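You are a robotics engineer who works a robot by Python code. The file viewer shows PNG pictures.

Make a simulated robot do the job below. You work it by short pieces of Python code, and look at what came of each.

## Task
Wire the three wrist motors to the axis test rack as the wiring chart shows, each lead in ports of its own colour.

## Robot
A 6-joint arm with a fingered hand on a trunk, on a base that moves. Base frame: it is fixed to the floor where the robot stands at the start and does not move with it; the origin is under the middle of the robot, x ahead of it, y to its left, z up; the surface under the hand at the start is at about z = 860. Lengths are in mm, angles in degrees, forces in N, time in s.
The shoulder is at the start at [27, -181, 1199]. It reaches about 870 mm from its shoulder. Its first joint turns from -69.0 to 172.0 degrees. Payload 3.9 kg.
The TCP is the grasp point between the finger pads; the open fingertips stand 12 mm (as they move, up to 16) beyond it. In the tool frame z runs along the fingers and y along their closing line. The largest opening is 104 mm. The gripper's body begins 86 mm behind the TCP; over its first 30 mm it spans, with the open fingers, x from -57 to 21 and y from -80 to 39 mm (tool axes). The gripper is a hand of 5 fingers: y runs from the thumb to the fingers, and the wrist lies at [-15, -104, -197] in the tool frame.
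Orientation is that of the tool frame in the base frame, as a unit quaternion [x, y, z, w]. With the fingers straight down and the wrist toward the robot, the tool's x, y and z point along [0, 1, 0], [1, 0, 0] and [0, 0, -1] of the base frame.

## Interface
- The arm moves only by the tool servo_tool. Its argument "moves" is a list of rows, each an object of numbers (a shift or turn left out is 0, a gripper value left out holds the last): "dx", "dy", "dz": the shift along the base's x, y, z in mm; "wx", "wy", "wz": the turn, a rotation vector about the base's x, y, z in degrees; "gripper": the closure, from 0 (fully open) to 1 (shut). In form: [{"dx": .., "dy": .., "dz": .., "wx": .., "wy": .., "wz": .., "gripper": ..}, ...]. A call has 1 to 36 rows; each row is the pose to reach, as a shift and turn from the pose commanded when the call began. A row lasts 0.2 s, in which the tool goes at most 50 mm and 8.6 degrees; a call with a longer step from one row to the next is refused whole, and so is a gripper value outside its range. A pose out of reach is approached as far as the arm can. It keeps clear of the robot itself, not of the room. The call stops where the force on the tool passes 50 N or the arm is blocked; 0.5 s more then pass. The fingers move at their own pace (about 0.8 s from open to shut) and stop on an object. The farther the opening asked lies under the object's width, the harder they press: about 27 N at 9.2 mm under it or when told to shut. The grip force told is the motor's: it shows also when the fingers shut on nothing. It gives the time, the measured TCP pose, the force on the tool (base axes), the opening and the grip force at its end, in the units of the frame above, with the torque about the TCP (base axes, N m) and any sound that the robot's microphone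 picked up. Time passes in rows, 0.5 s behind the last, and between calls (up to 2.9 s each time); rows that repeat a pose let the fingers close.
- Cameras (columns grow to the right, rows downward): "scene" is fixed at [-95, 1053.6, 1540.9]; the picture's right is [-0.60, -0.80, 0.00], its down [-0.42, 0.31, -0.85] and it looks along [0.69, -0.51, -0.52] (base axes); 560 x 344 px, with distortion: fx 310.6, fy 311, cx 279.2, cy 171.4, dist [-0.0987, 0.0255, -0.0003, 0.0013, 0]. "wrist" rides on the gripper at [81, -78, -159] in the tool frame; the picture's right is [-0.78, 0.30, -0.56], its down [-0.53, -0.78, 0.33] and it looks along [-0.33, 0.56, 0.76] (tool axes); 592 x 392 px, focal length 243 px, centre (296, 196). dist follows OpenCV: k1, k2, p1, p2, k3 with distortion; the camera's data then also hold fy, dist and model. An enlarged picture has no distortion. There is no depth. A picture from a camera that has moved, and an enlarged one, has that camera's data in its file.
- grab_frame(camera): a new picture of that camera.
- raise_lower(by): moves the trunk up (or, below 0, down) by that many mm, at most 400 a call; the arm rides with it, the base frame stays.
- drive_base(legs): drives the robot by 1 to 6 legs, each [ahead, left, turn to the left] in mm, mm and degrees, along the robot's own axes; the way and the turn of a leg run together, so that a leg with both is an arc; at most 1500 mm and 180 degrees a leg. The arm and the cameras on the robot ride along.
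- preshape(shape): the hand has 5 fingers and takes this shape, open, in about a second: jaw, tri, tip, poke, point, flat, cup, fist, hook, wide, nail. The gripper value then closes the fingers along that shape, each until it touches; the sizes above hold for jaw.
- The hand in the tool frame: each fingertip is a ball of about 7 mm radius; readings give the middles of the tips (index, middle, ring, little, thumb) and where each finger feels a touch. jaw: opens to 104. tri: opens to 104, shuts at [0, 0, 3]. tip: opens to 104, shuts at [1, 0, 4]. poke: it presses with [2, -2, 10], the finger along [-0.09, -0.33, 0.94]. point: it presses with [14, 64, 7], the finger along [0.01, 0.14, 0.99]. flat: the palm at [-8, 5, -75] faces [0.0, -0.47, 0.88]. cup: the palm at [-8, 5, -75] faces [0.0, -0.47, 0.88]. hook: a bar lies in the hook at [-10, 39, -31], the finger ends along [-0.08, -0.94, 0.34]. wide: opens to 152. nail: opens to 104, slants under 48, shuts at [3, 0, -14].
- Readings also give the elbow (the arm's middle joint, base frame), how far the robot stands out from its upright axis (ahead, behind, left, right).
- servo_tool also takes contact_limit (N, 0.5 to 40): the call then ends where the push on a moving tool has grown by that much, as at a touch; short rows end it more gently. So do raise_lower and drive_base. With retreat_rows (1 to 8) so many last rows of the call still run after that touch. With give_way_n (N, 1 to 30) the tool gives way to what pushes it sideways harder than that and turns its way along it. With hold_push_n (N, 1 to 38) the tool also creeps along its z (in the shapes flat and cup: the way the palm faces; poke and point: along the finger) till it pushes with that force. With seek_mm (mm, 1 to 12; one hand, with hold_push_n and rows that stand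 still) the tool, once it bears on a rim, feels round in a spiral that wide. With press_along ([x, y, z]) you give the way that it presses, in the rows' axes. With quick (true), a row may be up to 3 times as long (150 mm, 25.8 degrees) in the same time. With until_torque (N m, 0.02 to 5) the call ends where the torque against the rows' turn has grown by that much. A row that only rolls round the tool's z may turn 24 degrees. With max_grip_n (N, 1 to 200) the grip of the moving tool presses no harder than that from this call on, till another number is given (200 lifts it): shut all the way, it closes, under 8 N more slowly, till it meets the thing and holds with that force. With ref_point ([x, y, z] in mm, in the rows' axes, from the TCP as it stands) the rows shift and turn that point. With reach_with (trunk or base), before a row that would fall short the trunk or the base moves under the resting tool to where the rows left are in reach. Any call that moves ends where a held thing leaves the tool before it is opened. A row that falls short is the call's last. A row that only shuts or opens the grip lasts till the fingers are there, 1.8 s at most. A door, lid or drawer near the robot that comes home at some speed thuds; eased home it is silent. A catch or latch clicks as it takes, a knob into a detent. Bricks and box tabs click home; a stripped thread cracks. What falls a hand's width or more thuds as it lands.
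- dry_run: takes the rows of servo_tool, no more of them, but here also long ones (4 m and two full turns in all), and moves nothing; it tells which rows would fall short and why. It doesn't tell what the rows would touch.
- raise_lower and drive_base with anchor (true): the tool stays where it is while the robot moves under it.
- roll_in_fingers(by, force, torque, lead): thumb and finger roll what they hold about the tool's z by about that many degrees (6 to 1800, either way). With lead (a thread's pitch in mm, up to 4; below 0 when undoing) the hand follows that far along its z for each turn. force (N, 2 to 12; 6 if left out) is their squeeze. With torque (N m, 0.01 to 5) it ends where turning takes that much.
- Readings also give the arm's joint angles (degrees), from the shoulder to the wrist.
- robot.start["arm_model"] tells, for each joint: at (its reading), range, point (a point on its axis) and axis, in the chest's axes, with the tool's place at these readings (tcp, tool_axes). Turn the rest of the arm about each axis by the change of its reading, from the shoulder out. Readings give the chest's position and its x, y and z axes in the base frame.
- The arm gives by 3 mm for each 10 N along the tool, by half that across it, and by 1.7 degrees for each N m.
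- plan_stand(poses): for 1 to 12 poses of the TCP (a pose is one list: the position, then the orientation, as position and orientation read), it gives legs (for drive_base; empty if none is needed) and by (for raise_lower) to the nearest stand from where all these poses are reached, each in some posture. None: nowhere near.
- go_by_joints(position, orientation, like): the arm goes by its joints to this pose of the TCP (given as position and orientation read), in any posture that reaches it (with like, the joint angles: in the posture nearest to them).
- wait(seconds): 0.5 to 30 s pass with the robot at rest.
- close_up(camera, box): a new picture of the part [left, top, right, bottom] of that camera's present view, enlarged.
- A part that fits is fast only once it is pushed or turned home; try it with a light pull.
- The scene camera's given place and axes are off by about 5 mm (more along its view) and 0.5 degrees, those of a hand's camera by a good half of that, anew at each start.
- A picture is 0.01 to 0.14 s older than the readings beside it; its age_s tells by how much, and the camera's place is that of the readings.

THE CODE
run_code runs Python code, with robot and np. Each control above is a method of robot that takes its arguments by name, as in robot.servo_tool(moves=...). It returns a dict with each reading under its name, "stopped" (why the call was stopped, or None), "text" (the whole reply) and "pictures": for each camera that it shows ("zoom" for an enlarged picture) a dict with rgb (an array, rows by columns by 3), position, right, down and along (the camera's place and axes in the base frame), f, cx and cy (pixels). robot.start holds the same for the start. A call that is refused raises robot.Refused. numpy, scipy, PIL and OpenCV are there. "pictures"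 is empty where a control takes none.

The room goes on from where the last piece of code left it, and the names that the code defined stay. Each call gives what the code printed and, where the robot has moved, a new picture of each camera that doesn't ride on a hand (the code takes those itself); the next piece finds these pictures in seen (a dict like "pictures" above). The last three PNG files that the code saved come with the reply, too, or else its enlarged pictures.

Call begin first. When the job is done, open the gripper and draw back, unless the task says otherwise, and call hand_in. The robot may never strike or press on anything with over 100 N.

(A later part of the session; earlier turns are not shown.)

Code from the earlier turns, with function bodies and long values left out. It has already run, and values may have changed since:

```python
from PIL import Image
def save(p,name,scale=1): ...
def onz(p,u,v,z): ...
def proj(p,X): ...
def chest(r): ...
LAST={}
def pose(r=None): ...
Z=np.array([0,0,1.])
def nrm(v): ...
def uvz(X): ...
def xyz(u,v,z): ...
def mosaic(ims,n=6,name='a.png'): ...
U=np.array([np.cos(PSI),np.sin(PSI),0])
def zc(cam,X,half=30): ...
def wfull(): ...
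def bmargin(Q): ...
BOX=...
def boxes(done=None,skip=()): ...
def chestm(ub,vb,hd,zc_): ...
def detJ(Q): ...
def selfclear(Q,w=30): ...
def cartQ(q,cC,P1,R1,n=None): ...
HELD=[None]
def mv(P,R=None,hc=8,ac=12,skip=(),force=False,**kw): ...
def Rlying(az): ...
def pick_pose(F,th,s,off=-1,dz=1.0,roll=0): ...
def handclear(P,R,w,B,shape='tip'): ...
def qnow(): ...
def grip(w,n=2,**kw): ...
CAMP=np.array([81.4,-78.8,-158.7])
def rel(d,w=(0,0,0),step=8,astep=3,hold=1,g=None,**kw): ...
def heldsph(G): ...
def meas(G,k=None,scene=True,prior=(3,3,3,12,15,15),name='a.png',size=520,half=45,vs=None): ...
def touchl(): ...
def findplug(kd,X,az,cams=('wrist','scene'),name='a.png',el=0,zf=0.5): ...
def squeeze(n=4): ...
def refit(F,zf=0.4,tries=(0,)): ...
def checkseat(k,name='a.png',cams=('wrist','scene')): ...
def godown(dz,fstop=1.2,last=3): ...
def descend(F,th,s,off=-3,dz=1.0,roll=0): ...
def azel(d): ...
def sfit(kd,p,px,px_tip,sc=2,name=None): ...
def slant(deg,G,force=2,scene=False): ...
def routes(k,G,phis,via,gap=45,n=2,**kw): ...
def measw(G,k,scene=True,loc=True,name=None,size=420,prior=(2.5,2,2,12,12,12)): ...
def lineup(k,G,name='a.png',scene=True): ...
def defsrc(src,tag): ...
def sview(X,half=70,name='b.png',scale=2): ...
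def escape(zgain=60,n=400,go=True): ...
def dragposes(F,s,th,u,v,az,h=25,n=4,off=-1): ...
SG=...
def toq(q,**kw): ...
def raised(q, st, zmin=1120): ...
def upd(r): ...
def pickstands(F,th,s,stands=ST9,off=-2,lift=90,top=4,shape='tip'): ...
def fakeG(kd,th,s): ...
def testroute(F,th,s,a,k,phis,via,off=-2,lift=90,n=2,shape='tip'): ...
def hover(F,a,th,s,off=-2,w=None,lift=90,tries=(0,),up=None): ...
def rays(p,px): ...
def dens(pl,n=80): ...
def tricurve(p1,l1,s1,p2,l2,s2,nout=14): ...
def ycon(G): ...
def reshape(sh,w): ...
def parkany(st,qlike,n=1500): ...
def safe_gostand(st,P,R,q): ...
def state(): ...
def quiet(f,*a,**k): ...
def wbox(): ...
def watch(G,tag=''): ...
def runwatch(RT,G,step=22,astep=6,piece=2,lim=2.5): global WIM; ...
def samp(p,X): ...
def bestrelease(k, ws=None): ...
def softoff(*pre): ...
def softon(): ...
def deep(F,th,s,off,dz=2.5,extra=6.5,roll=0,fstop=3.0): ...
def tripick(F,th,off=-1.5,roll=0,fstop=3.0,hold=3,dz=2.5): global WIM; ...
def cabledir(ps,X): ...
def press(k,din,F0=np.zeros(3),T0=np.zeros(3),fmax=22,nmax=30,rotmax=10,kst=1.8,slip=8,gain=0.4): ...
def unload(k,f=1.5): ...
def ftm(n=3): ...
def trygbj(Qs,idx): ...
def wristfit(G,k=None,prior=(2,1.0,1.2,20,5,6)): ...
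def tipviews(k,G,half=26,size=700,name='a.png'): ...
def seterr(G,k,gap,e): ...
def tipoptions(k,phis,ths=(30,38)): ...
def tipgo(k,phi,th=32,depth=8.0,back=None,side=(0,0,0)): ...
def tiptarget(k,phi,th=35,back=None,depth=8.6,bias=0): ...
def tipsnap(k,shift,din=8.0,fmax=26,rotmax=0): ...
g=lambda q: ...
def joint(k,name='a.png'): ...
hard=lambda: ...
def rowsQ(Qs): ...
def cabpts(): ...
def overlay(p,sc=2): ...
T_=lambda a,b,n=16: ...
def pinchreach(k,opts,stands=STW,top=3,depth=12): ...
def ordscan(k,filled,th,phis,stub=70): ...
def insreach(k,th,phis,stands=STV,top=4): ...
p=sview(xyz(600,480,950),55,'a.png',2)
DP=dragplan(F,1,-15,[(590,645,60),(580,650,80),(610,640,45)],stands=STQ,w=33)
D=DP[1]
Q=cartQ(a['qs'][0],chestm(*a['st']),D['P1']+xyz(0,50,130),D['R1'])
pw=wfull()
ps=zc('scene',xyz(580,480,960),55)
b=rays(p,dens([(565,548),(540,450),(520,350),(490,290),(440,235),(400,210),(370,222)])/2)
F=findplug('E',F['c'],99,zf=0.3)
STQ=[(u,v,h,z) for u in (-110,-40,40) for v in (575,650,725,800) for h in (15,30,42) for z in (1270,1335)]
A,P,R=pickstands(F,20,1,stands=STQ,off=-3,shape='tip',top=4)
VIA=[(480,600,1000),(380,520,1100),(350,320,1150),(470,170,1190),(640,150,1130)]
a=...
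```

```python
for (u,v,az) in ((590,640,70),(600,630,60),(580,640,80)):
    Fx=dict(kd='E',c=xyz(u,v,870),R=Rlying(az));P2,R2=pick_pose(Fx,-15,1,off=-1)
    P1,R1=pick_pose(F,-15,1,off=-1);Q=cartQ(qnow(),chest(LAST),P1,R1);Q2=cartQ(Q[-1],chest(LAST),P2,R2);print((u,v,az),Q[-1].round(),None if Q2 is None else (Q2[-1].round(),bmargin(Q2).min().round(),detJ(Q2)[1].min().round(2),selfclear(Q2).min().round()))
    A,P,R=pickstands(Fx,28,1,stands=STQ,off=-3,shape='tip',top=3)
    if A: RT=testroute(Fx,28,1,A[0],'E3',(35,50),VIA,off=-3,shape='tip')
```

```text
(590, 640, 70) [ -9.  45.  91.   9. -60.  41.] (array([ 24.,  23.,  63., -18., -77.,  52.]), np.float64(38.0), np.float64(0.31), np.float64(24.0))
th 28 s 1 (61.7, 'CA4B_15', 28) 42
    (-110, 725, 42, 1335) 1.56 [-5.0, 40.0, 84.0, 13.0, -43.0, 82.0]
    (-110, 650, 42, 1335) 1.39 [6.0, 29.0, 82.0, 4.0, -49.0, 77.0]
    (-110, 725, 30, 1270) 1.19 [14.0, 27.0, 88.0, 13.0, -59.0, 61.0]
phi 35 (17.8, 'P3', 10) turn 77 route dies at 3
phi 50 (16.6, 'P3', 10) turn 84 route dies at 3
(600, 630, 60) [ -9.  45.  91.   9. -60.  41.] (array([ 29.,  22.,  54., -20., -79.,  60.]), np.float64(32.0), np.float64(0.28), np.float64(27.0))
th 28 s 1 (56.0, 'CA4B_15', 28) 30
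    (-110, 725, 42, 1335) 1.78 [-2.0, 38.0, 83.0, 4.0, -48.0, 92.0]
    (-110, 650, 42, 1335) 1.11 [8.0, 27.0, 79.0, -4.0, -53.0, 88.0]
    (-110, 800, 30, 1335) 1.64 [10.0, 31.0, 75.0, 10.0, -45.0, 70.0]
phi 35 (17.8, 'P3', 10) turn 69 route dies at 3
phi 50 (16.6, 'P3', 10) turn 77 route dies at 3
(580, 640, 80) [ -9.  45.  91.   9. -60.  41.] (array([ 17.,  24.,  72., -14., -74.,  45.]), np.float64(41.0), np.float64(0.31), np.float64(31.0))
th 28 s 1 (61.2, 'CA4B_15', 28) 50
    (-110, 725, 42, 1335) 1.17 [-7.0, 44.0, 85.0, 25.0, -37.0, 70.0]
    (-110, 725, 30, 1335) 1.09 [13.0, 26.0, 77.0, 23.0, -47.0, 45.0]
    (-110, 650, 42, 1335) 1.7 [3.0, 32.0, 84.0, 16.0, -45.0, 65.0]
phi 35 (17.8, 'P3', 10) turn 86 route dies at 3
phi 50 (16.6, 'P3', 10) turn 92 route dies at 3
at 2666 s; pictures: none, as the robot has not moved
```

```python
print([np.unique(SG[:,i]) for i in range(4)],len(SG))
SG0=SG.copy()
ex=np.array([(u,v,h,z) for u in (-200,-290) for v in np.unique(SG0[:,1]) for h in np.unique(SG0[:,2]) for z in (1200,1270,1340)],float);SG=np.vstack([SG0,ex]);print(len(SG))
Fx=dict(kd='E',c=xyz(595,635,870),R=Rlying(68));A,P,R=pickstands(Fx,28,1,stands=STQ,off=-3,shape='tip',top=1)
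for via in (VIA,[(500,600,990),(420,500,1060),(400,320,1100),(470,170,1150),(640,140,1120)]):
    RT=testroute(Fx,28,1,A[0],'E3',(35,50),via,off=-3,shape='tip')
```

```text
[array([-110.,  -40.,   20.,   80.,  125.]), array([ 50., 125., 200., 275., 350., 425., 500., 575., 650., 725., 800.]), array([-30., -15.,   0.,  15.,  30.,  42.]), array([1200., 1270., 1340.])] 756
1152
th 28 s 1 (57.0, 'CA4B_15', 28) 41
    (-110, 725, 42, 1335) 1.59 [-4.0, 40.0, 83.0, 12.0, -43.0, 84.0]
phi 35 (17.8, 'P3', 10) turn 76 route 0.64 path 0.50 final 1.11 [(0, [-110.0, 725.0, 30.0, 1340.0]), (2, [-290.0, 800.0, 15.0, 1340.0]), (6, [-40.0, 800.0, -15.0, 1340.0]), (8, [125.0, 725.0, -15.0, 1340.0]), (10, [125.0, 650.0, 0.0, 1340.0]), (12, [80.0, 575.0, 15.0, 1340.0])] [ 47.  36.  55.  22. -84. 101.]
     seen True
phi 50 (16.6, 'P3', 10) turn 83 route 0.57 path 0.38 final 1.10 [(0, [-110.0, 725.0, 30.0, 1340.0]), (2, [-290.0, 800.0, 15.0, 1340.0]), (6, [-110.0, 650.0, 0.0, 1340.0]), (8, [-40.0, 575.0, 0.0, 1340.0]), (10, [20.0, 500.0, 15.0, 1340.0]), (12, [80.0, 500.0, 15.0, 1340.0])] [ 44.  35.  62.  35. -88. 109.]
     seen True
phi 35 (17.8, 'P3', 10) turn 76 route 0.78 path 0.65 final 1.11 [(0, [-110.0, 725.0, 30.0, 1340.0]), (2, [-290.0, 800.0, 15.0, 1340.0]), (6, [20.0, 800.0, -15.0, 1340.0]), (8, [125.0, 725.0, -15.0, 1340.0]), (10, [125.0, 650.0, 0.0, 1340.0]), (12, [80.0, 575.0, 15.0, 1340.0])] [ 47.  36.  55.  22. -84. 101.]
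     seen True
phi 50 (16.6, 'P3', 10) turn 83 route 0.59 path 0.45 final 1.05 [(0, [-110.0, 725.0, 30.0, 1340.0]), (2, [-290.0, 800.0, 15.0, 1270.0]), (6, [-290.0, 500.0, 30.0, 1340.0]), (8, [-200.0, 275.0, 30.0, 1340.0]), (10, [20.0, 275.0, 30.0, 1340.0])] [ 41.  29.  69.  25. -89. 129.]
     seen True
at 2666 s; pictures: none, as the robot has not moved
```

```python
SG=SG[~((SG[:,0]<-250)&(SG[:,1]>660))]
VIA=[(500,600,990),(420,500,1060),(400,320,1100),(470,170,1150),(640,140,1120)]
RT=testroute(Fx,28,1,A[0],'E3',(35,45),VIA,off=-3,shape='tip')
defsrc('''
def dragto(F,th,s,u,v,az,h=8,off=0,lim=6,vias=()):
    kd=F['kd'];P,R=pick_pose(F,th,s,off=off);mv(P+Z*(BW[kd]+7),R,hc=-3,skip=('table',));upd(robot.wait(seconds=0.5))
    F2=refit(F);descend(F2,th,s,off=off,dz=0.3);squeeze();rel([0,0,h],hold=2,step=5)
    for (a,b,c) in tuple(vias)+((u,v,az),):
        P2,R2=pick_pose(dict(kd=kd,c=xyz(a,b,870),R=Rlying(c)),th,s,off=off,dz=0.3)
        r=mv(P2+Z*h,R2,hc=-5,skip=('table',),step=10,astep=3,contact_limit=lim);print(LAST['stopped'],state(),uvz(LAST['force']))
        if LAST['stopped']: return F2
    godown(h+1,fstop=1.5,last=min(h,6));grip(BW[kd]+4,3);grip(BW[kd]+14,3);rel([0,0,25],step=8,hold=1);rel([0,0,65],step=20,hold=2);return F2
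''','dg')
F2=dragto(F,-15,1,598,645,66,off=-1)
F=findplug('E',xyz(595,635,870),70,cams=('wrist',),zf=0.3)
```

```text
phi 35 (17.8, 'P3', 10) turn 76 route 0.66 path 0.49 final 1.09 [(0, [-200.0, 575.0, 42.0, 1340.0]), (2, [-290.0, 500.0, 42.0, 1270.0]), (4, [-290.0, 500.0, 30.0, 1270.0]), (8, [-200.0, 350.0, 30.0, 1340.0]), (10, [-40.0, 350.0, 30.0, 1340.0]), (12, [20.0, 425.0, 30.0, 1340.0])] [ 38.  41.  65.  23. -88. 119.]
     seen True
phi 45 (16.8, 'P3', 10) turn 80 route 0.73 path 0.55 final 1.01 [(0, [-200.0, 575.0, 42.0, 1340.0]), (2, [-290.0, 500.0, 42.0, 1270.0]), (4, [-290.0, 500.0, 30.0, 1270.0]), (8, [-40.0, 575.0, 0.0, 1340.0]), (10, [125.0, 575.0, 0.0, 1340.0])] [ 57.  21.  47.  21. -85.  95.]
     seen True
refit [549.  552.1 870. ] (99.4, -1.8) d [ 2.8 -0.1 -0.2  0.2  1.8 -0.1] cost 4
  down: z 873.2 (aim 873.3) left 0.0 F [0.1 0.  0.1] 
  grip w 12.0 gf 26.8 F [-0.3, 0.3, 0.0] [0.5, 11.8, 4.3] [0.9, -15.2, 2.4] ['touch: [[1.1, 9.0, 3.9], -, -, -, [0.2, -11.1, 3.0]]']
None gf 27.1 w 11.7 I [ 1.9 13.2  3.6] M [ -8.9  -2.7 -59.4] T [  0.3 -14.6   2.2] [-0.4 -0.3 -0.5]
plug [580.6 560.1 870. ] (107.3, 3.2) off [0. 0. 0.] cost 47
at 2695 s; pictures: scene, a.png
```

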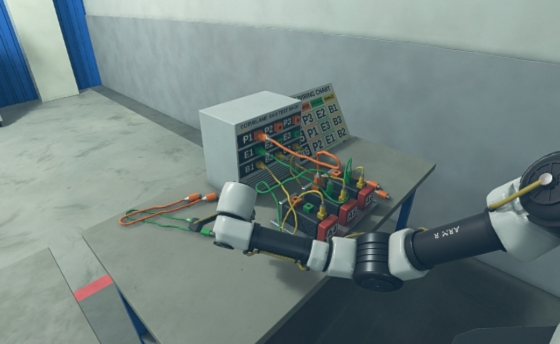

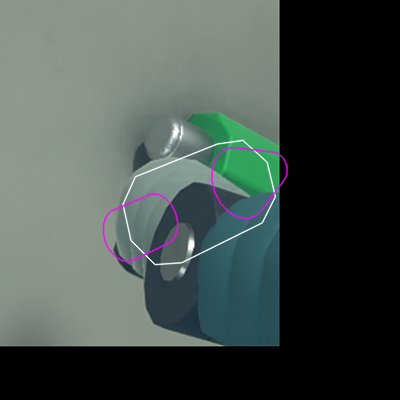

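```python
P,R=pose();mv(P+xyz(0,-70,25),R,hc=5);upd(robot.wait(seconds=0.5))
pw=zc('wrist',xyz(590,555,870),70);save(pw,'b.png',1.5);print(proj(pw,xyz(590,555,870))*1.5)
```

```text
[448.5 291.7]
at 2696 s; pictures: scene, b.png
```

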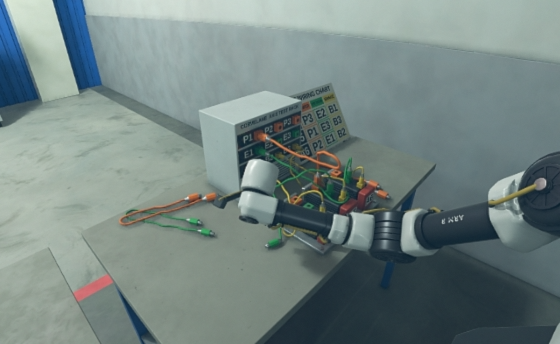

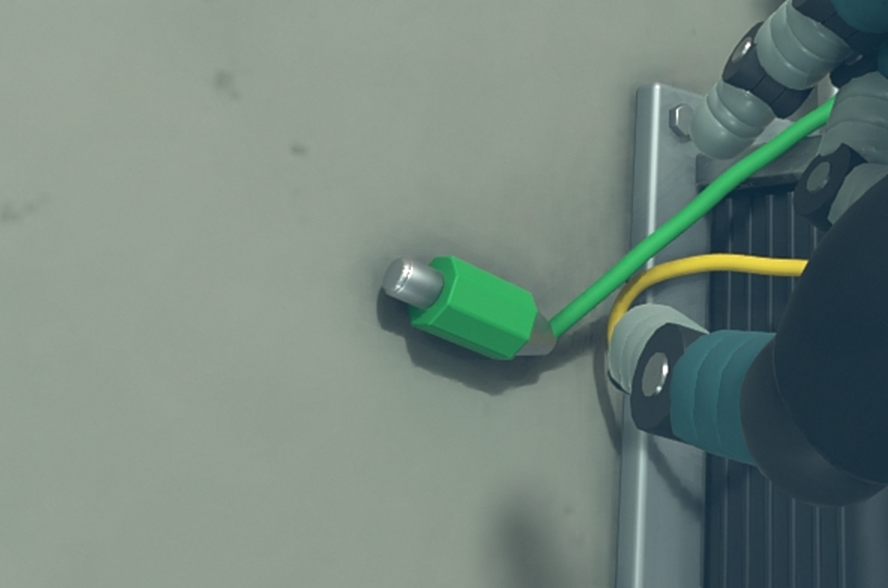

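```python
F=sfit('E',pw,(478,308),(400,278),sc=1.5) if False else findplug('E',onz(pw,478/1.5,308/1.5,870),72,cams=('wrist',),zf=0.3)
for th in (0,10,15,20): P,R=pick_pose(F,th,1,off=-3);print(th,handclear(P,R,33,hard(),'tip'),handclear(P,R,33,boxes(skip=('table',)),'tip'))
```

```text
plug [585.9 546.2 870. ] (73.3, -2.3) off [0. 0. 0.] cost 4
0 (29.7, 'm4', 29) (5.4, 'CA4B_16', 31)
10 (16.4, 'm4', 28) (-3.0, 'CA4B_17', 29)
15 (9.7, 'm4', 28) (-7.7, 'CA4B_18', 28)
20 (3.0, 'm4', 42) (-6.9, 'CA4B_18', 28)
at 2696 s; pictures: a.png
```

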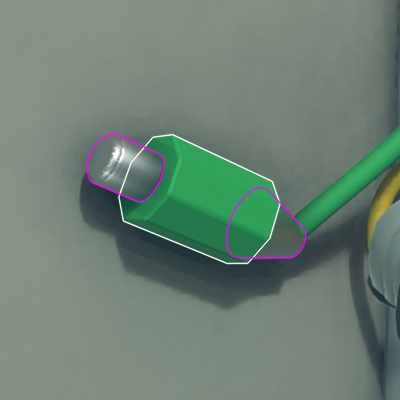

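```python
P,R=pick_pose(F,0,1,off=-3);grip(33,2,max_grip_n=200);mv(P+Z*70,R,hc=3,skip=('table',));mv(P+Z*26,R,hc=-3,skip=('table',));upd(robot.wait(seconds=0.5))
F2=refit(F);descend(F2,0,1,off=-3,dz=0.2);squeeze();rel([0,0,6],hold=2,step=5)
P2,R2=pick_pose(dict(kd='E',c=xyz(595,628,870),R=Rlying(68)),0,1,off=-3,dz=0.2)
mv(P2+Z*6,R2,hc=-5,skip=('table',),step=10,astep=3,contact_limit=6);print(LAST['stopped'],state(),uvz(LAST['force']))
left=godown(8,fstop=1.2,last=5);print(left,uvz(LAST['mean force']))
G=meas(F2,None,name=None,size=400,scene=False);im0=G['ims']
G=slant(28,G,force=3);print(state(),touchl());mosaic(im0+G['ims'],name='a.png')
```

```text
refit [585.1 545.1 870.2] (72.7, -1.5) d [-1.3  0.5  0.2 -0.4  1.5 -0.6] cost 7
  down: z 872.0 (aim 873.4) left 0.0 F [-0.1  0.   0.3] 
  grip w 12.2 gf 27.4 F [-0.2, 0.6, -0.5] [1.1, 12.2, 4.0] [0.9, -16.3, 2.6] ['touch: [[0.8, 9.4, 4.4], -, -, -, [0.0, -10.8, 2.4]]']
None gf 27.0 w 12.2 I [ 1.1 12.2  4. ] M [ -7.4  -2.9 -58.4] T [  0.  -14.8   2.3] [ 0.1 -0.2 -0.5]
2 [-0.  -0.5  1.4]
in hand c [ 3.5 -1.8  1.5] theta 1.6 side -0.7 | sd [0.4 0.5 0.9 2.9 0.8 0.6] cost 5
  slanted F [0.4, -0.05, 1.26] gf 2.7
in hand c [ 4.8 -3.6 -0.2] theta 25.7 side -1.7 | sd [0.2 0.3 0.8 4.1 1.4 0.9] cost 4
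[591.3 628.2 875. ] (70.0, 2.3)
gf 2.7 w 15.8 I [ 0.9 13.   4.5] M [ -8.8  -4.1 -52.3] T [  1.  -17.1   2.8] ['touch: [[1.2, 8.4, 4.2], -, -, -, [-0.1, -13.3, 3.5]]']
at 2721 s; pictures: scene, a.png
```

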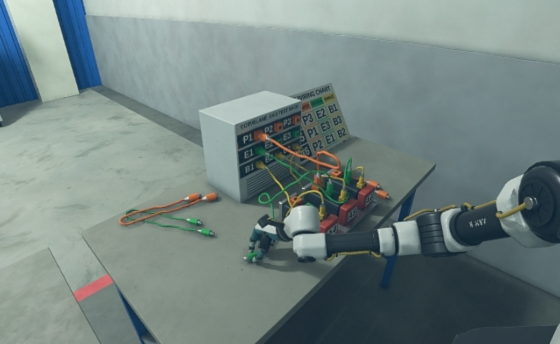

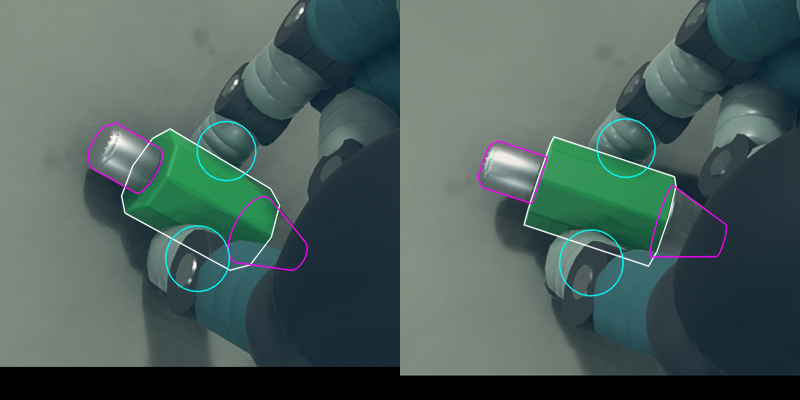

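```python
upd(robot.servo_tool(moves=[{'gripper':1}]*4,max_grip_n=200));upd(robot.wait(seconds=1));print(state(),touchl());WIM=[]
rel([0,0,14],hold=2,step=6);G=watch(quiet(ycon,G),'lift');rel([0,0,60],step=15,hold=2);G=watch(G,'up');upd(robot.wait(seconds=4));G=watch(G,'later');print(state(),touchl())
G=measw(G,None,True,loc=False,name=None);mosaic(WIM+G['ims'],name='a.png');HELD[0]=heldsph(G)
RTs=routes('E3',G,(35,45),VIA,gap=45)
```

```text
gf 27.0 w 10.1 I [ 0.4 12.4  4.4] M [ -8.6  -1.9 -58.1] T [  0.  -14.1   3. ] ['touch: [[0.9, 8.4, 3.8], -, -, -, [-0.2, -12.1, 3.6]]']
  lift ct [ 2.3 -1.2  4.1] th 26 side -4 beyond [-1.1 -0.6] gf 27 F [ 0.1  0.3 -0.4] cost 9
  up ct [ 2.4 -1.2  3.9] th 26 side -4 beyond [-1.3 -0.7] gf 27 F [ 0.8 -0.8  0. ] cost 8
  later ct [ 2.3 -1.2  3.9] th 26 side -4 beyond [-1.3 -0.7] gf 27 F [-0.8  0.   0.1] cost 8
gf 27.2 w 10.0 I [ 0.4 12.4  4.4] M [ -8.6  -1.9 -58.1] T [ -1.3 -14.8   3. ] ['touch: [[1.3, 9.2, 3.3], -, -, -, [-0.9, -11.6, 2.8]]']
in hand c [ 3.3 -2.3  1.8] theta 25.9 side -4.1 | sd [0.1 0.4 0.7 1.4 0.8 0.6] cost 15
    off [-2.6  0.4 -2.4]
carry phi 35 turn 79 hand (38.3, 'CA5P_9', 4)
route 0.48 path 0.34 final 1.13 [(0, [-200.0, 575.0, 42.0, 1340.0]), (2, [-290.0, 500.0, 42.0, 1270.0]), (4, [-290.0, 500.0, 15.0, 1270.0]), (8, [-40.0, 575.0, 0.0, 1340.0]), (10, [20.0, 575.0, 15.0, 1340.0]), (12, [20.0, 500.0, 30.0, 1340.0])] [ 44.  46.  52.  26. -86. 111.]
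   home (17.0, 'P3', 11) seen True
carry phi 45 turn 83 hand (37.4, 'CA5P_9', 4)
route 0.31 path 0.44 final 1.06 [(0, [-110.0, 725.0, 30.0, 1340.0]), (2, [-290.0, 650.0, 30.0, 1340.0]), (4, [-110.0, 800.0, 0.0, 1340.0]), (6, [-110.0, 725.0, 0.0, 1340.0]), (8, [125.0, 725.0, -15.0, 1340.0]), (10, [125.0, 650.0, 0.0, 1340.0]), (12, [20.0, 425.0, 30.0, 1340.0])] [ 42.  43.  59.  33. -89. 119.]
   home (16.9, 'P3', 11) seen True
at 2731 s; pictures: scene
```

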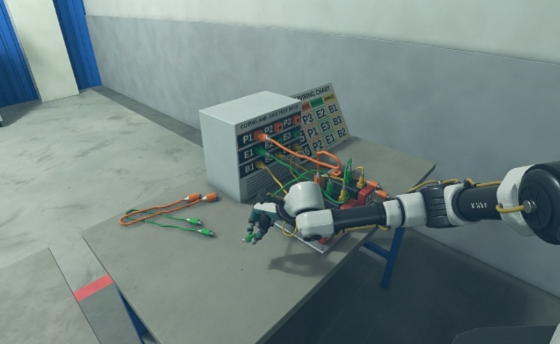

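```python
defsrc('''
def routes2(k,G,phi,via,pitch=0,yaw=0,gap=45,n=2,**kw):
    ps=quiet(carry,k,G,phi,via=via,n=n,gap=gap);N=len(ps);ps=[(P,rv(Z,yaw*np.sin(np.pi*(i+1)/N))@rv(V,-pitch*np.sin(np.pi*(i+1)/N))@R) for i,(P,R) in enumerate(ps)]
    B=boxes();H=np.vstack([handsph(LAST['grip_width'],shp()),HELD[0]]);print('phi',phi,'pitch',pitch,'yaw',yaw,min(clear(P+H[:,:3]@R.T,H[:,3],B,True) for P,R in ps),end=' ')
    return route(ps,[target(k,G,phi,-16)],vis=1,**kw)
''','r2')
V2=[(500,580,980),(420,490,1050),(410,320,1075),(480,170,1110),(640,150,1100)]
RR_=[routes2('E3',G,40,V2,pitch=p_,yaw=y_) for p_,y_ in ((0,0),(20,0),(30,0),(20,-20),(20,20))]
```

```text
phi 40 pitch 0 yaw 0 (34.5, 'CA5P_9', 4) route 0.68 path 0.52 final 1.02 [(0, [-110.0, 725.0, 30.0, 1340.0]), (2, [-200.0, 800.0, 15.0, 1340.0]), (6, [-110.0, 725.0, 0.0, 1340.0]), (8, [-40.0, 575.0, 0.0, 1340.0]), (10, [20.0, 500.0, 15.0, 1340.0]), (12, [20.0, 500.0, 30.0, 1340.0])] [ 44.  47.  50.  31. -85. 110.]
phi 40 pitch 20 yaw 0 (42.8, 'CA5P_9', 4) route 0.80 path 0.66 final 1.02 [(0, [-110.0, 725.0, 30.0, 1340.0]), (2, [-200.0, 800.0, 15.0, 1340.0]), (4, [-110.0, 800.0, 0.0, 1340.0]), (8, [-40.0, 575.0, 0.0, 1340.0]), (10, [20.0, 575.0, 15.0, 1340.0]), (12, [20.0, 500.0, 30.0, 1340.0])] [ 44.  47.  50.  31. -85. 110.]
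phi 40 pitch 30 yaw 0 (43.5, 'E3', 50) route 0.73 path 0.63 final 1.01 [(0, [-110.0, 725.0, 30.0, 1340.0]), (2, [-200.0, 800.0, 15.0, 1340.0]), (4, [-110.0, 800.0, 0.0, 1340.0]), (8, [-40.0, 575.0, 0.0, 1340.0]), (10, [20.0, 425.0, 15.0, 1340.0]), (12, [20.0, 425.0, 30.0, 1340.0])] [ 42.  41.  59.  27. -90. 118.]
phi 40 pitch 20 yaw -20 (43.5, 'E3', 50) route 0.60 path 0.56 final 1.02 [(0, [-200.0, 575.0, 42.0, 1270.0]), (2, [-290.0, 650.0, 30.0, 1200.0]), (4, [-290.0, 650.0, 15.0, 1200.0]), (8, [-40.0, 650.0, 0.0, 1270.0]), (10, [80.0, 575.0, 0.0, 1340.0]), (12, [20.0, 500.0, 30.0, 1340.0])] [ 44.  47.  50.  31. -85. 110.]
phi 40 pitch 20 yaw 20 (29.4, 'CA5P_9', 4) route 0.77 path 0.70 final 1.02 [(0, [-110.0, 725.0, 30.0, 1340.0]), (2, [-200.0, 800.0, 15.0, 1340.0]), (4, [20.0, 800.0, -15.0, 1340.0]), (8, [20.0, 575.0, -15.0, 1340.0]), (10, [20.0, 575.0, 15.0, 1340.0]), (12, [20.0, 500.0, 30.0, 1340.0])] [ 44.  47.  50.  31. -85. 110.]
at 2731 s; pictures: none, as the robot has not moved
```

```python
defsrc('''
def runpart(RT,G,i0,i1,step=22,astep=6,piece=2):
    global WIM;WIM=[];sw=dict(RT['sw']);n=len(RT['ps']);i1=min(i1,n)
    try:
        for i in range(i0,i1,piece):
            if i in sw: quiet(restand,sw[i]);assert not LAST['stopped'],LAST['stopped']
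            followposes(RT['ps'][i:min(i+piece,i1)],step=step,astep=astep);G=watch(G,str(i));CUR['G']=G
            if G['beyond'].mean()>4: raise RuntimeError('plug is creeping out')
            if np.linalg.norm(LAST['force'])>3.5: raise RuntimeError('cable pulls')
        if i1==n and n in sw: quiet(restand,sw[n])
    finally:
        if WIM: mosaic(WIM,name='c.png')
    return G
''','rp')
RT=RR_[1];G=runpart(RT,G,0,6);_=sview(xyz(540,380,1000),60,'a.png',2)
```

```text
follow: hand 68 arm 116 self 52 sv 0.27 mg 32
  0 ct [ 2.4 -1.2  3.9] th 26 side -5 beyond [-1.3 -0.8] gf 26 F [-0.2  0.4  0.3] cost 4
follow: hand 60 arm 117 self 24 sv 0.24 mg 37
  2 ct [ 2.7 -1.1  3.5] th 26 side -4 beyond [-1.8 -0.4] gf 26 F [ 0.  -0.5 -0.7] cost 17
follow: hand 41 arm 148 self 50 sv 0.16 mg 28
  4 ct [ 2.8 -1.4  3.2] th 23 side -5 beyond [-2.  -1.7] gf 27 F [0.3 0.3 0.3] cost 10
at 2749 s; pictures: scene, c.png, a.png
```

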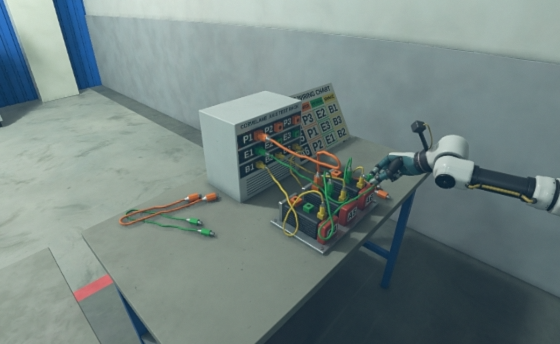

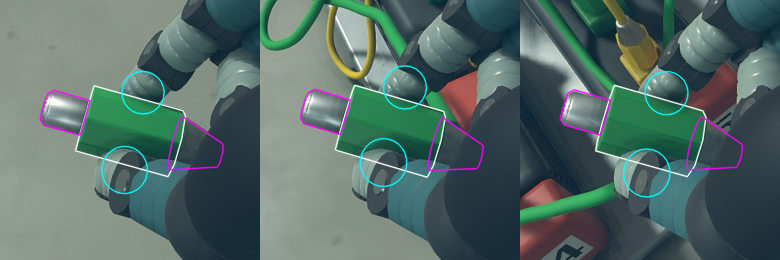

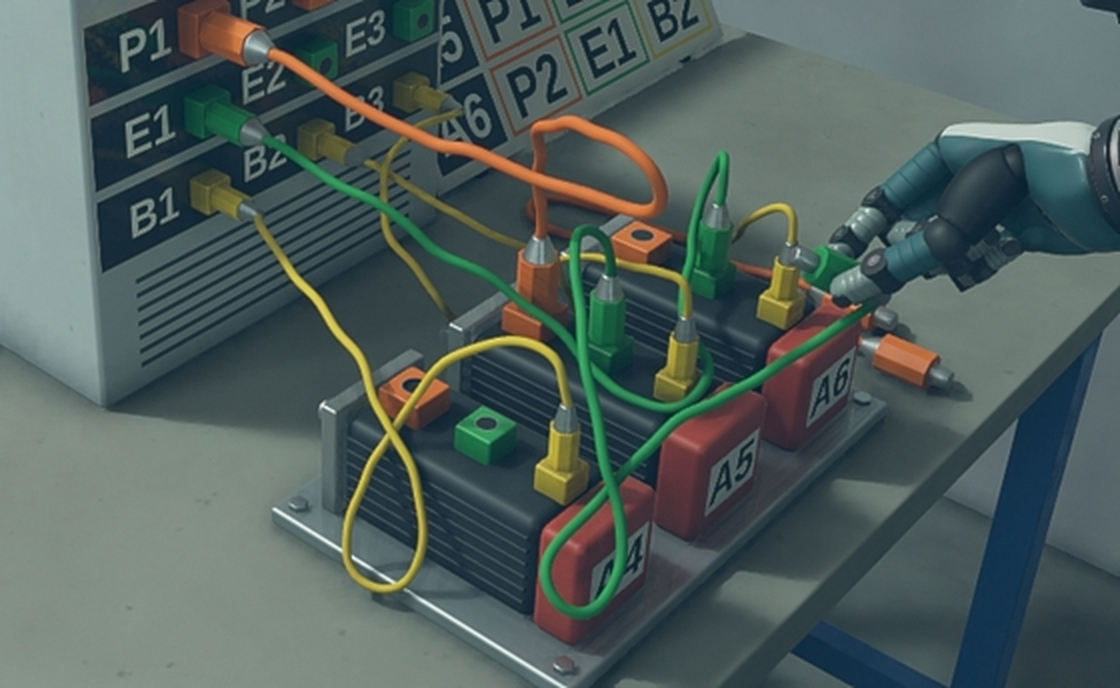

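```python
G=runpart(RT,G,6,8);_=sview(xyz(560,320,1010),55,'a.png',2)
```

```text
follow: hand 54 arm 179 self 179 sv 0.12 mg 21
  6 ct [ 2.6 -1.4  2.9] th 22 side -6 beyond [-2.2 -1.9] gf 28 F [-0.7  0.9 -0.6] cost 5
at 2753 s; pictures: scene, c.png, a.png
```

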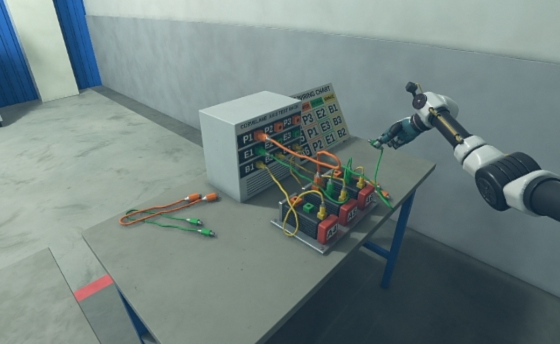

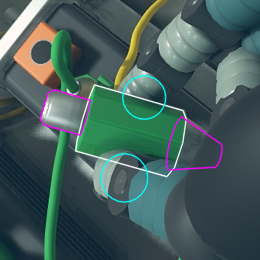

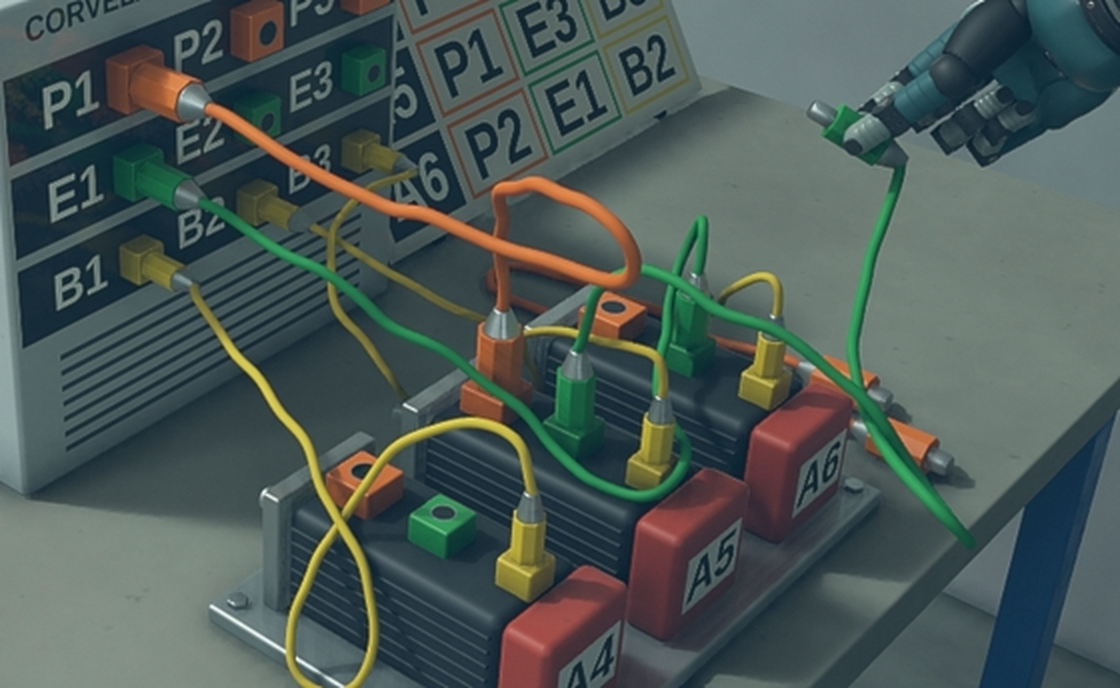

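```python
G=runpart(RT,G,8,12);_=sview(xyz(620,260,1020),55,'a.png',2)
```

```text
follow: hand 85 arm 157 self 83 sv 0.19 mg 29
  8 ct [ 2.4 -1.4  2.2] th 23 side -6 beyond [-2.8 -2.5] gf 27 F [-0.3  0.9 -0.9] cost 6
follow: hand 44 arm 88 self 149 sv 0.11 mg 22
  10 ct [ 4.  -2.4 -1.2] th 24 side -5 beyond [-5.3 -6.4] gf 27 F [-0.9 -0.   0.1] cost 6
at 2770 s; pictures: scene, c.png, a.png
```

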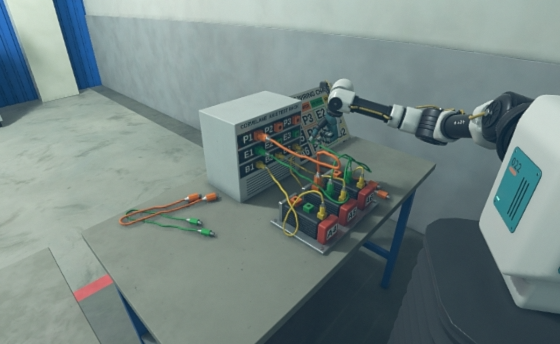

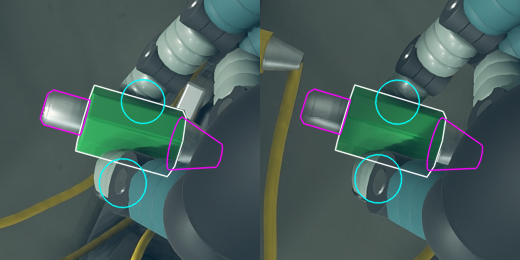

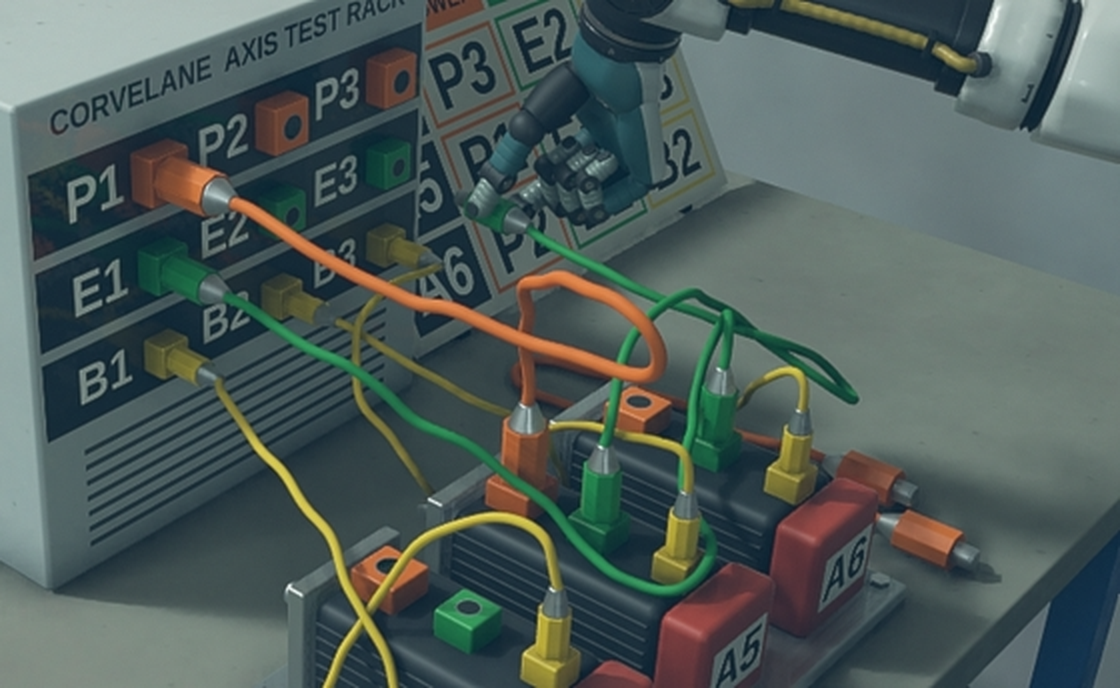

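```python
k='E3';print(state(),touchl());G['ct']=np.array([2.6,-1.4,2.4]);G=lineup(k,G);CV=tipviews(k,G,name='b.png')
```

```text
gf 27.0 w 8.3 I [ 0.9 10.3  3.2] M [ -8.2  -2.8 -59.5] T [ -1.3 -15.2   3.4] ['touch: [[1.3, 8.8, 4.3], -, -, -, [-1.2, -9.8, 2.8]]']
in hand c [ 2.4 -0.7  2.2] theta 22.4 side -5.7 | sd [0.1 0.4 0.7 1.9 0.5 0.5] cost 29
  tip-port uvz [-48.6  -0.3  -4.3] axis [100.  -2.   6.] tilt 3.7
    off [-0.3  1.4 -2.3]
  align turn 3.7 shift [30.6 -0.2  6.2] | home: hand (13.5, 'P3', 11) arm 54 mg 17 sv 0.11
in hand c [ 2.2 -0.6  2.5] theta 22.6 side -5.3 | sd [0.1 0.3 0.7 1.9 0.5 0.5] cost 43
  tip-port uvz [-17.3   0.5   0.3] axis [100.  -1.  -1.] tilt 0.6
    off [ 0.2  1.6 -2.2]
  align turn 0.6 shift [11.3 -0.7 -0.5] | home: hand (13.7, 'P3', 11) arm 55 mg 17 sv 0.11
  loc [] tcp shift [0. 0. 0.] sd [9. 9. 9.] rms 0.00
in hand c [ 2.1 -0.5  2.6] theta 22.7 side -5.4 | sd [0.1 0.3 0.7 2.1 0.5 0.4] cost 36
  tip-port uvz [-6.6 -0.5  0.3] axis [100.   1.   0.] tilt 0.4
    off [ 0.3  1.5 -1.9]
0 tip [380. 340.] port [285. 331.]
1 tip [372. 350.] port [298. 331.]
at 2773 s; pictures: scene, a.png, b.png
```

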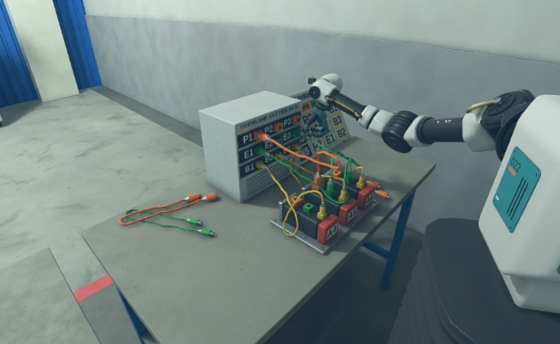

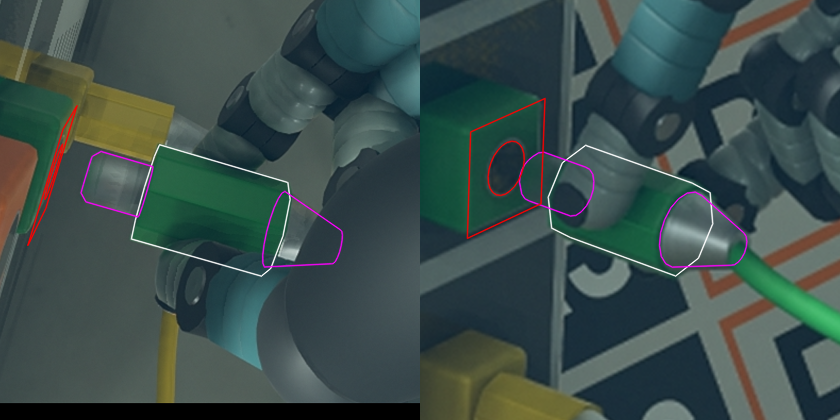

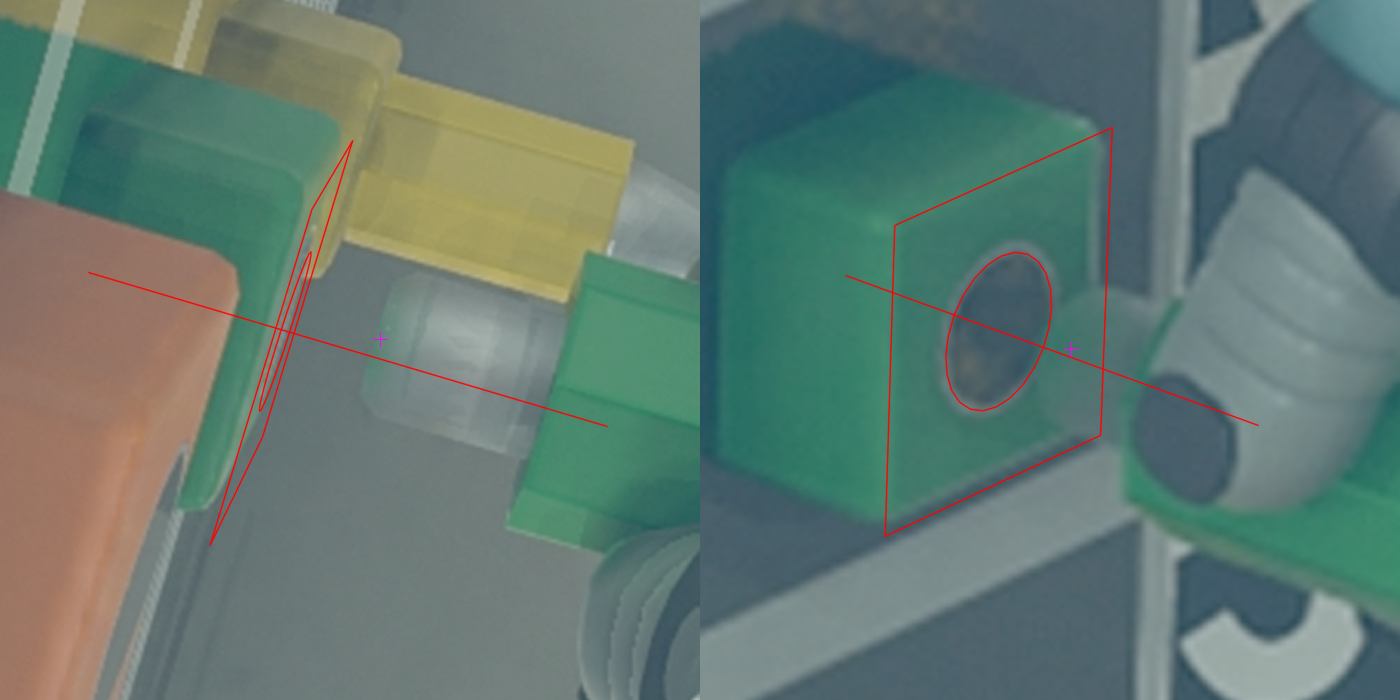

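```python
k='E3';G=seterr(G,k,6.8,(0,-0.3,-0.2));de,F0,T0=enter(k,G,fmax=6.5);print(state());_=checkseat(k)
```

```text
base [-0.3  0.1 -0.3]
  -1.0 in -0.9 Fax -0.2 Fy -0.0 Fa  0.0 gf 27 w 8.2 x [ 0.9 -8.2 -1.5] 
   0.5 in  0.6 Fax -0.2 Fy  0.1 Fa -0.2 gf 27 w 8.2 x [ 0.9 -8.2 -1.5] 
   2.0 in  1.3 Fax  1.1 Fy -0.1 Fa  0.1 gf 27 w 8.2 x [ 0.9 -8.2 -2. ] 
   3.5 in  2.1 Fax  2.3 Fy  0.2 Fa -0.3 gf 26 w 8.2 x [ 0.9 -8.2 -0.8] 
   4.4 in  2.5 Fax  3.0 Fy -0.1 Fa -0.1 gf 27 w 8.2 x [ 0.9 -8.2 -2.5] 
   5.3 in  2.9 Fax  3.9 Fy -0.1 Fa -0.4 gf 27 w 8.2 x [ 0.9 -8.2 -2.5] 
gf 27.0 w 8.2 I [ 0.9 10.3  3.2] M [ -8.2  -2.8 -59.5] T [ -2.5 -13.4   2.5]
at 2780 s; pictures: scene, a.png
```

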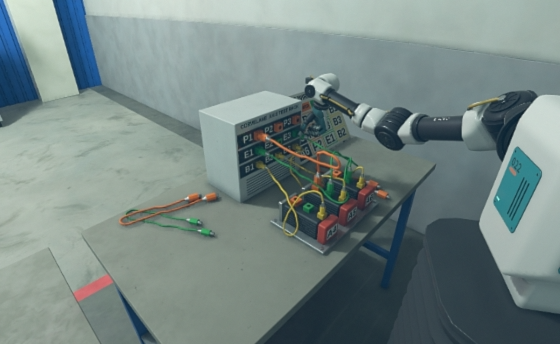

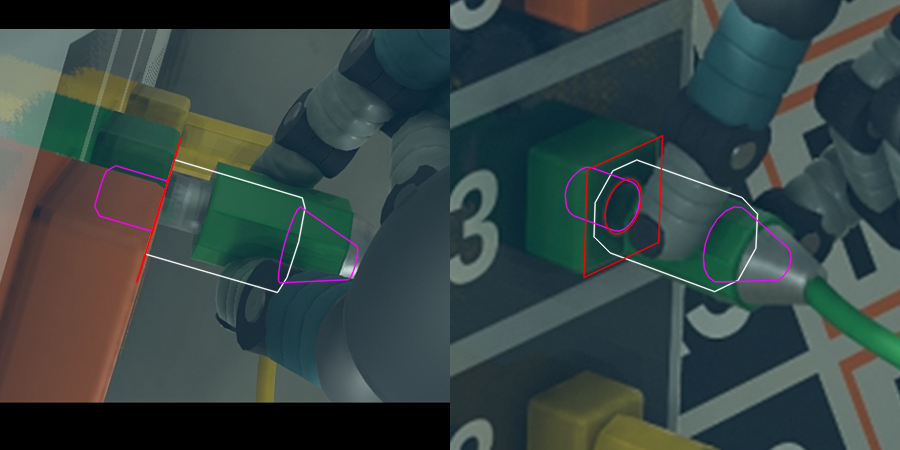

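```python
sn=press3(k,F0,T0,fmax=20,nhi=4,nmax=32,gain=0.45,ymax=8);print(sn,state());_=checkseat(k)
```

```text
1.2 (-1.5) Fax  3.8 Fy  0.1 Fa -0.4 | Fe y  0.3 a  0.4 | y  0.0 gf 27 w 8.2 x [ 0.9 -0.8] 
   2.4 (-0.9) Fax  4.6 Fy -0.1 Fa -0.3 | Fe y  0.9 a  0.0 | y  0.0 gf 27 w 8.2 x [ 0.9 -0.8] 
   3.6 (-0.8) Fax  6.2 Fy -0.3 Fa -0.1 | Fe y  0.1 a  0.1 | y  0.3 gf 27 w 8.0 x [ 0.9 -2.3] 
   4.8 ( 0.4) Fax  6.1 Fy -0.4 Fa -0.2 | Fe y  0.7 a  0.9 | y  0.3 gf 27 w 8.0 x [ 0.9 -2.3] 
   6.0 (-0.0) Fax  8.5 Fy -1.4 Fa -0.2 | Fe y  0.3 a  1.3 | y  0.6 gf 27 w 8.2 x [ 0.9 -2.1] 
   7.2 ( 0.4) Fax  9.5 Fy -1.9 Fa  0.2 | Fe y  0.1 a -0.1 | y  0.6 gf 27 w 8.2 x [ 0.9 -2.1] 
   8.4 ( 0.3) Fax 11.3 Fy -1.7 Fa  0.4 | Fe y -0.7 a  1.0 | y  0.6 gf 27 w 8.2 x [ 0.9 -2.1] 
   9.6 ( 0.7) Fax 12.5 Fy -2.5 Fa  0.4 | Fe y -1.2 a  1.5 | y  0.2 gf 28 w 8.2 x [ 0.9 -1.2] 
  10.8 ( 3.8) Fax  9.8 Fy -1.3 Fa  0.1 | Fe y -0.8 a  0.1 | y -0.3 gf 27 w 8.2 x [ 0.9 -0.1] ['heard: snap']
  12.0 ( 5.0) Fax  9.9 Fy -1.5 Fa -0.0 | Fe y -0.4 a -0.6 | y -0.7 gf 27 w 7.9 x [ 0.9 -0.1] 
  13.2 ( 4.1) Fax 12.7 Fy -1.7 Fa  0.2 | Fe y  0.1 a  0.8 | y -1.0 gf 27 w 7.9 x [ 0.9 -1.2] 
  13.6 ( 3.9) Fax 13.6 Fy -0.8 Fa  0.2 | Fe y -0.1 a  1.5 | y -1.0 gf 27 w 7.9 x [ 0.7 -1.2] 
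  14.0 ( 3.4) Fax 14.8 Fy -1.8 Fa  0.5 | Fe y -0.8 a  1.6 | y -1.0 gf 27 w 7.9 x [ 1.6 -1.2] 
  13.7 ( 2.9) Fax 15.1 Fy -1.7 Fa  0.5 | Fe y -1.0 a  1.8 | y -1.4 gf 27 w 7.9 x [ 1.6 -1.2] 
True gf 26.9 w 7.9 I [ 1.6 10.9  3.7] M [ -8.2  -2.8 -59.5] T [ -1.2 -13.7   2.9]
at 2806 s; pictures: scene, a.png
```

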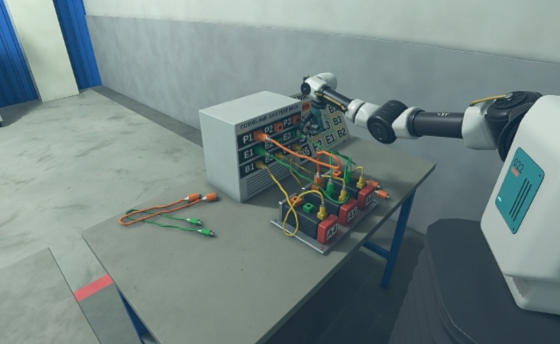

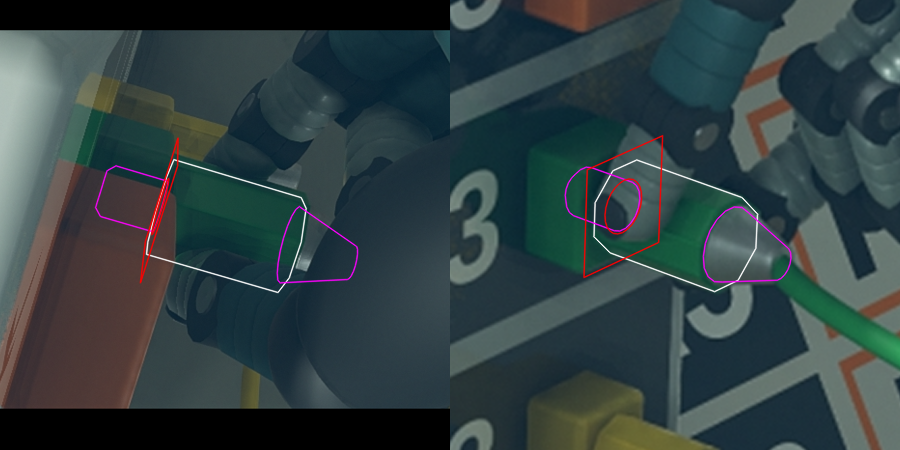

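```python
defsrc('''
def letgo(k,F0,T0,w=None):
    unl(k);ok=pulltest(k,2.5,maxd=5);print('  pull held',ok)
    if not ok: return False
    quiet(press3,k,F0,T0,fmax=10.5,nhi=1,nmax=12,gain=0.35,ymax=3,n=2);print('  re-pressed',uvz(LAST['mean force']));unl(k)
    grip(BW[kind(k)]+3,2,max_grip_n=200);grip(w or BW[kind(k)]+9,2);DONE[k]=1;HELD[0]=None;print('  open',uvz(LAST['mean force']),touchl());return True
''','lg')
if letgo(k,F0,T0):
    P,R=pose();a_=nrm(R[:,2]-U*(R[:,2]@U))
    r=rel(-a_*20-U*6,step=6,contact_limit=4);print(r['stopped']);P,R=pose();r=rel(-a_*35+U*(805-uvz(P+R@CAMP)[0]),step=10,contact_limit=4);print(r['stopped']);upd(robot.wait(seconds=0.5))
    _=gaps(['P1','E1','B1','B2','B3','E3'])
```

```text
unloaded [ 0.3 -1.   0.2] gf 26.7 w 8.0 I [ 0.  11.   4.2] M [ -8.2  -2.8 -59.5] T [  1.3 -14.5   3.4]
  pull: cmd 1.0 moved [-0.3  0.1  0. ] F [ 3.4 -1.5  0.7]
  pull held True
  re-pressed [-9.1 -1.1 -0.9]
  unloaded [-0.2 -1.3  0.4] gf 27.2 w 8.1 I [ 0.  11.   4.2] M [ -8.2  -2.8 -59.5] T [ -1.2 -14.7   2.8]
  open [-0.  -0.1  0. ] []
None
None
P1 not seen
E1 not seen
at 2828 s; pictures: scene, a.png
```

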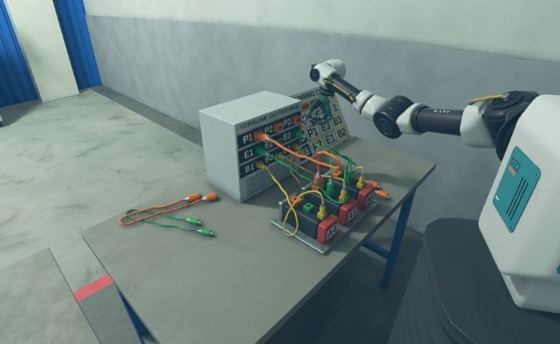

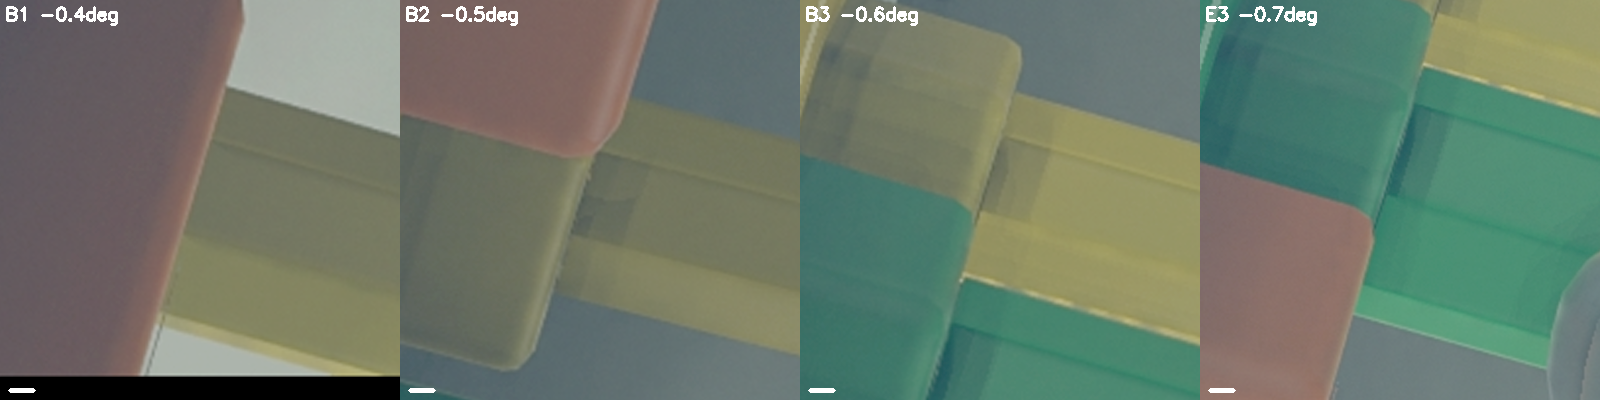

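```python
P,R=pose()
for dd in ((-150,0,70),(-120,0,50),(-80,0,40)):
    try: mv(P+xyz(*dd),R,hc=15);print(dd);break
    except RuntimeError as e: print(dd,e)
upd(robot.wait(seconds=0.5));pw=wfull();ps=zc('scene',xyz(640,240,1020),50)
Image.fromarray(overlay(pw)).save('a.png');Image.fromarray(overlay(ps)).save('b.png')
```

```text
(-150, 0, 70) no straight path
(-120, 0, 50) no straight path
(-80, 0, 40) no straight path
at 2828 s; pictures: scene, a.png, b.png
```

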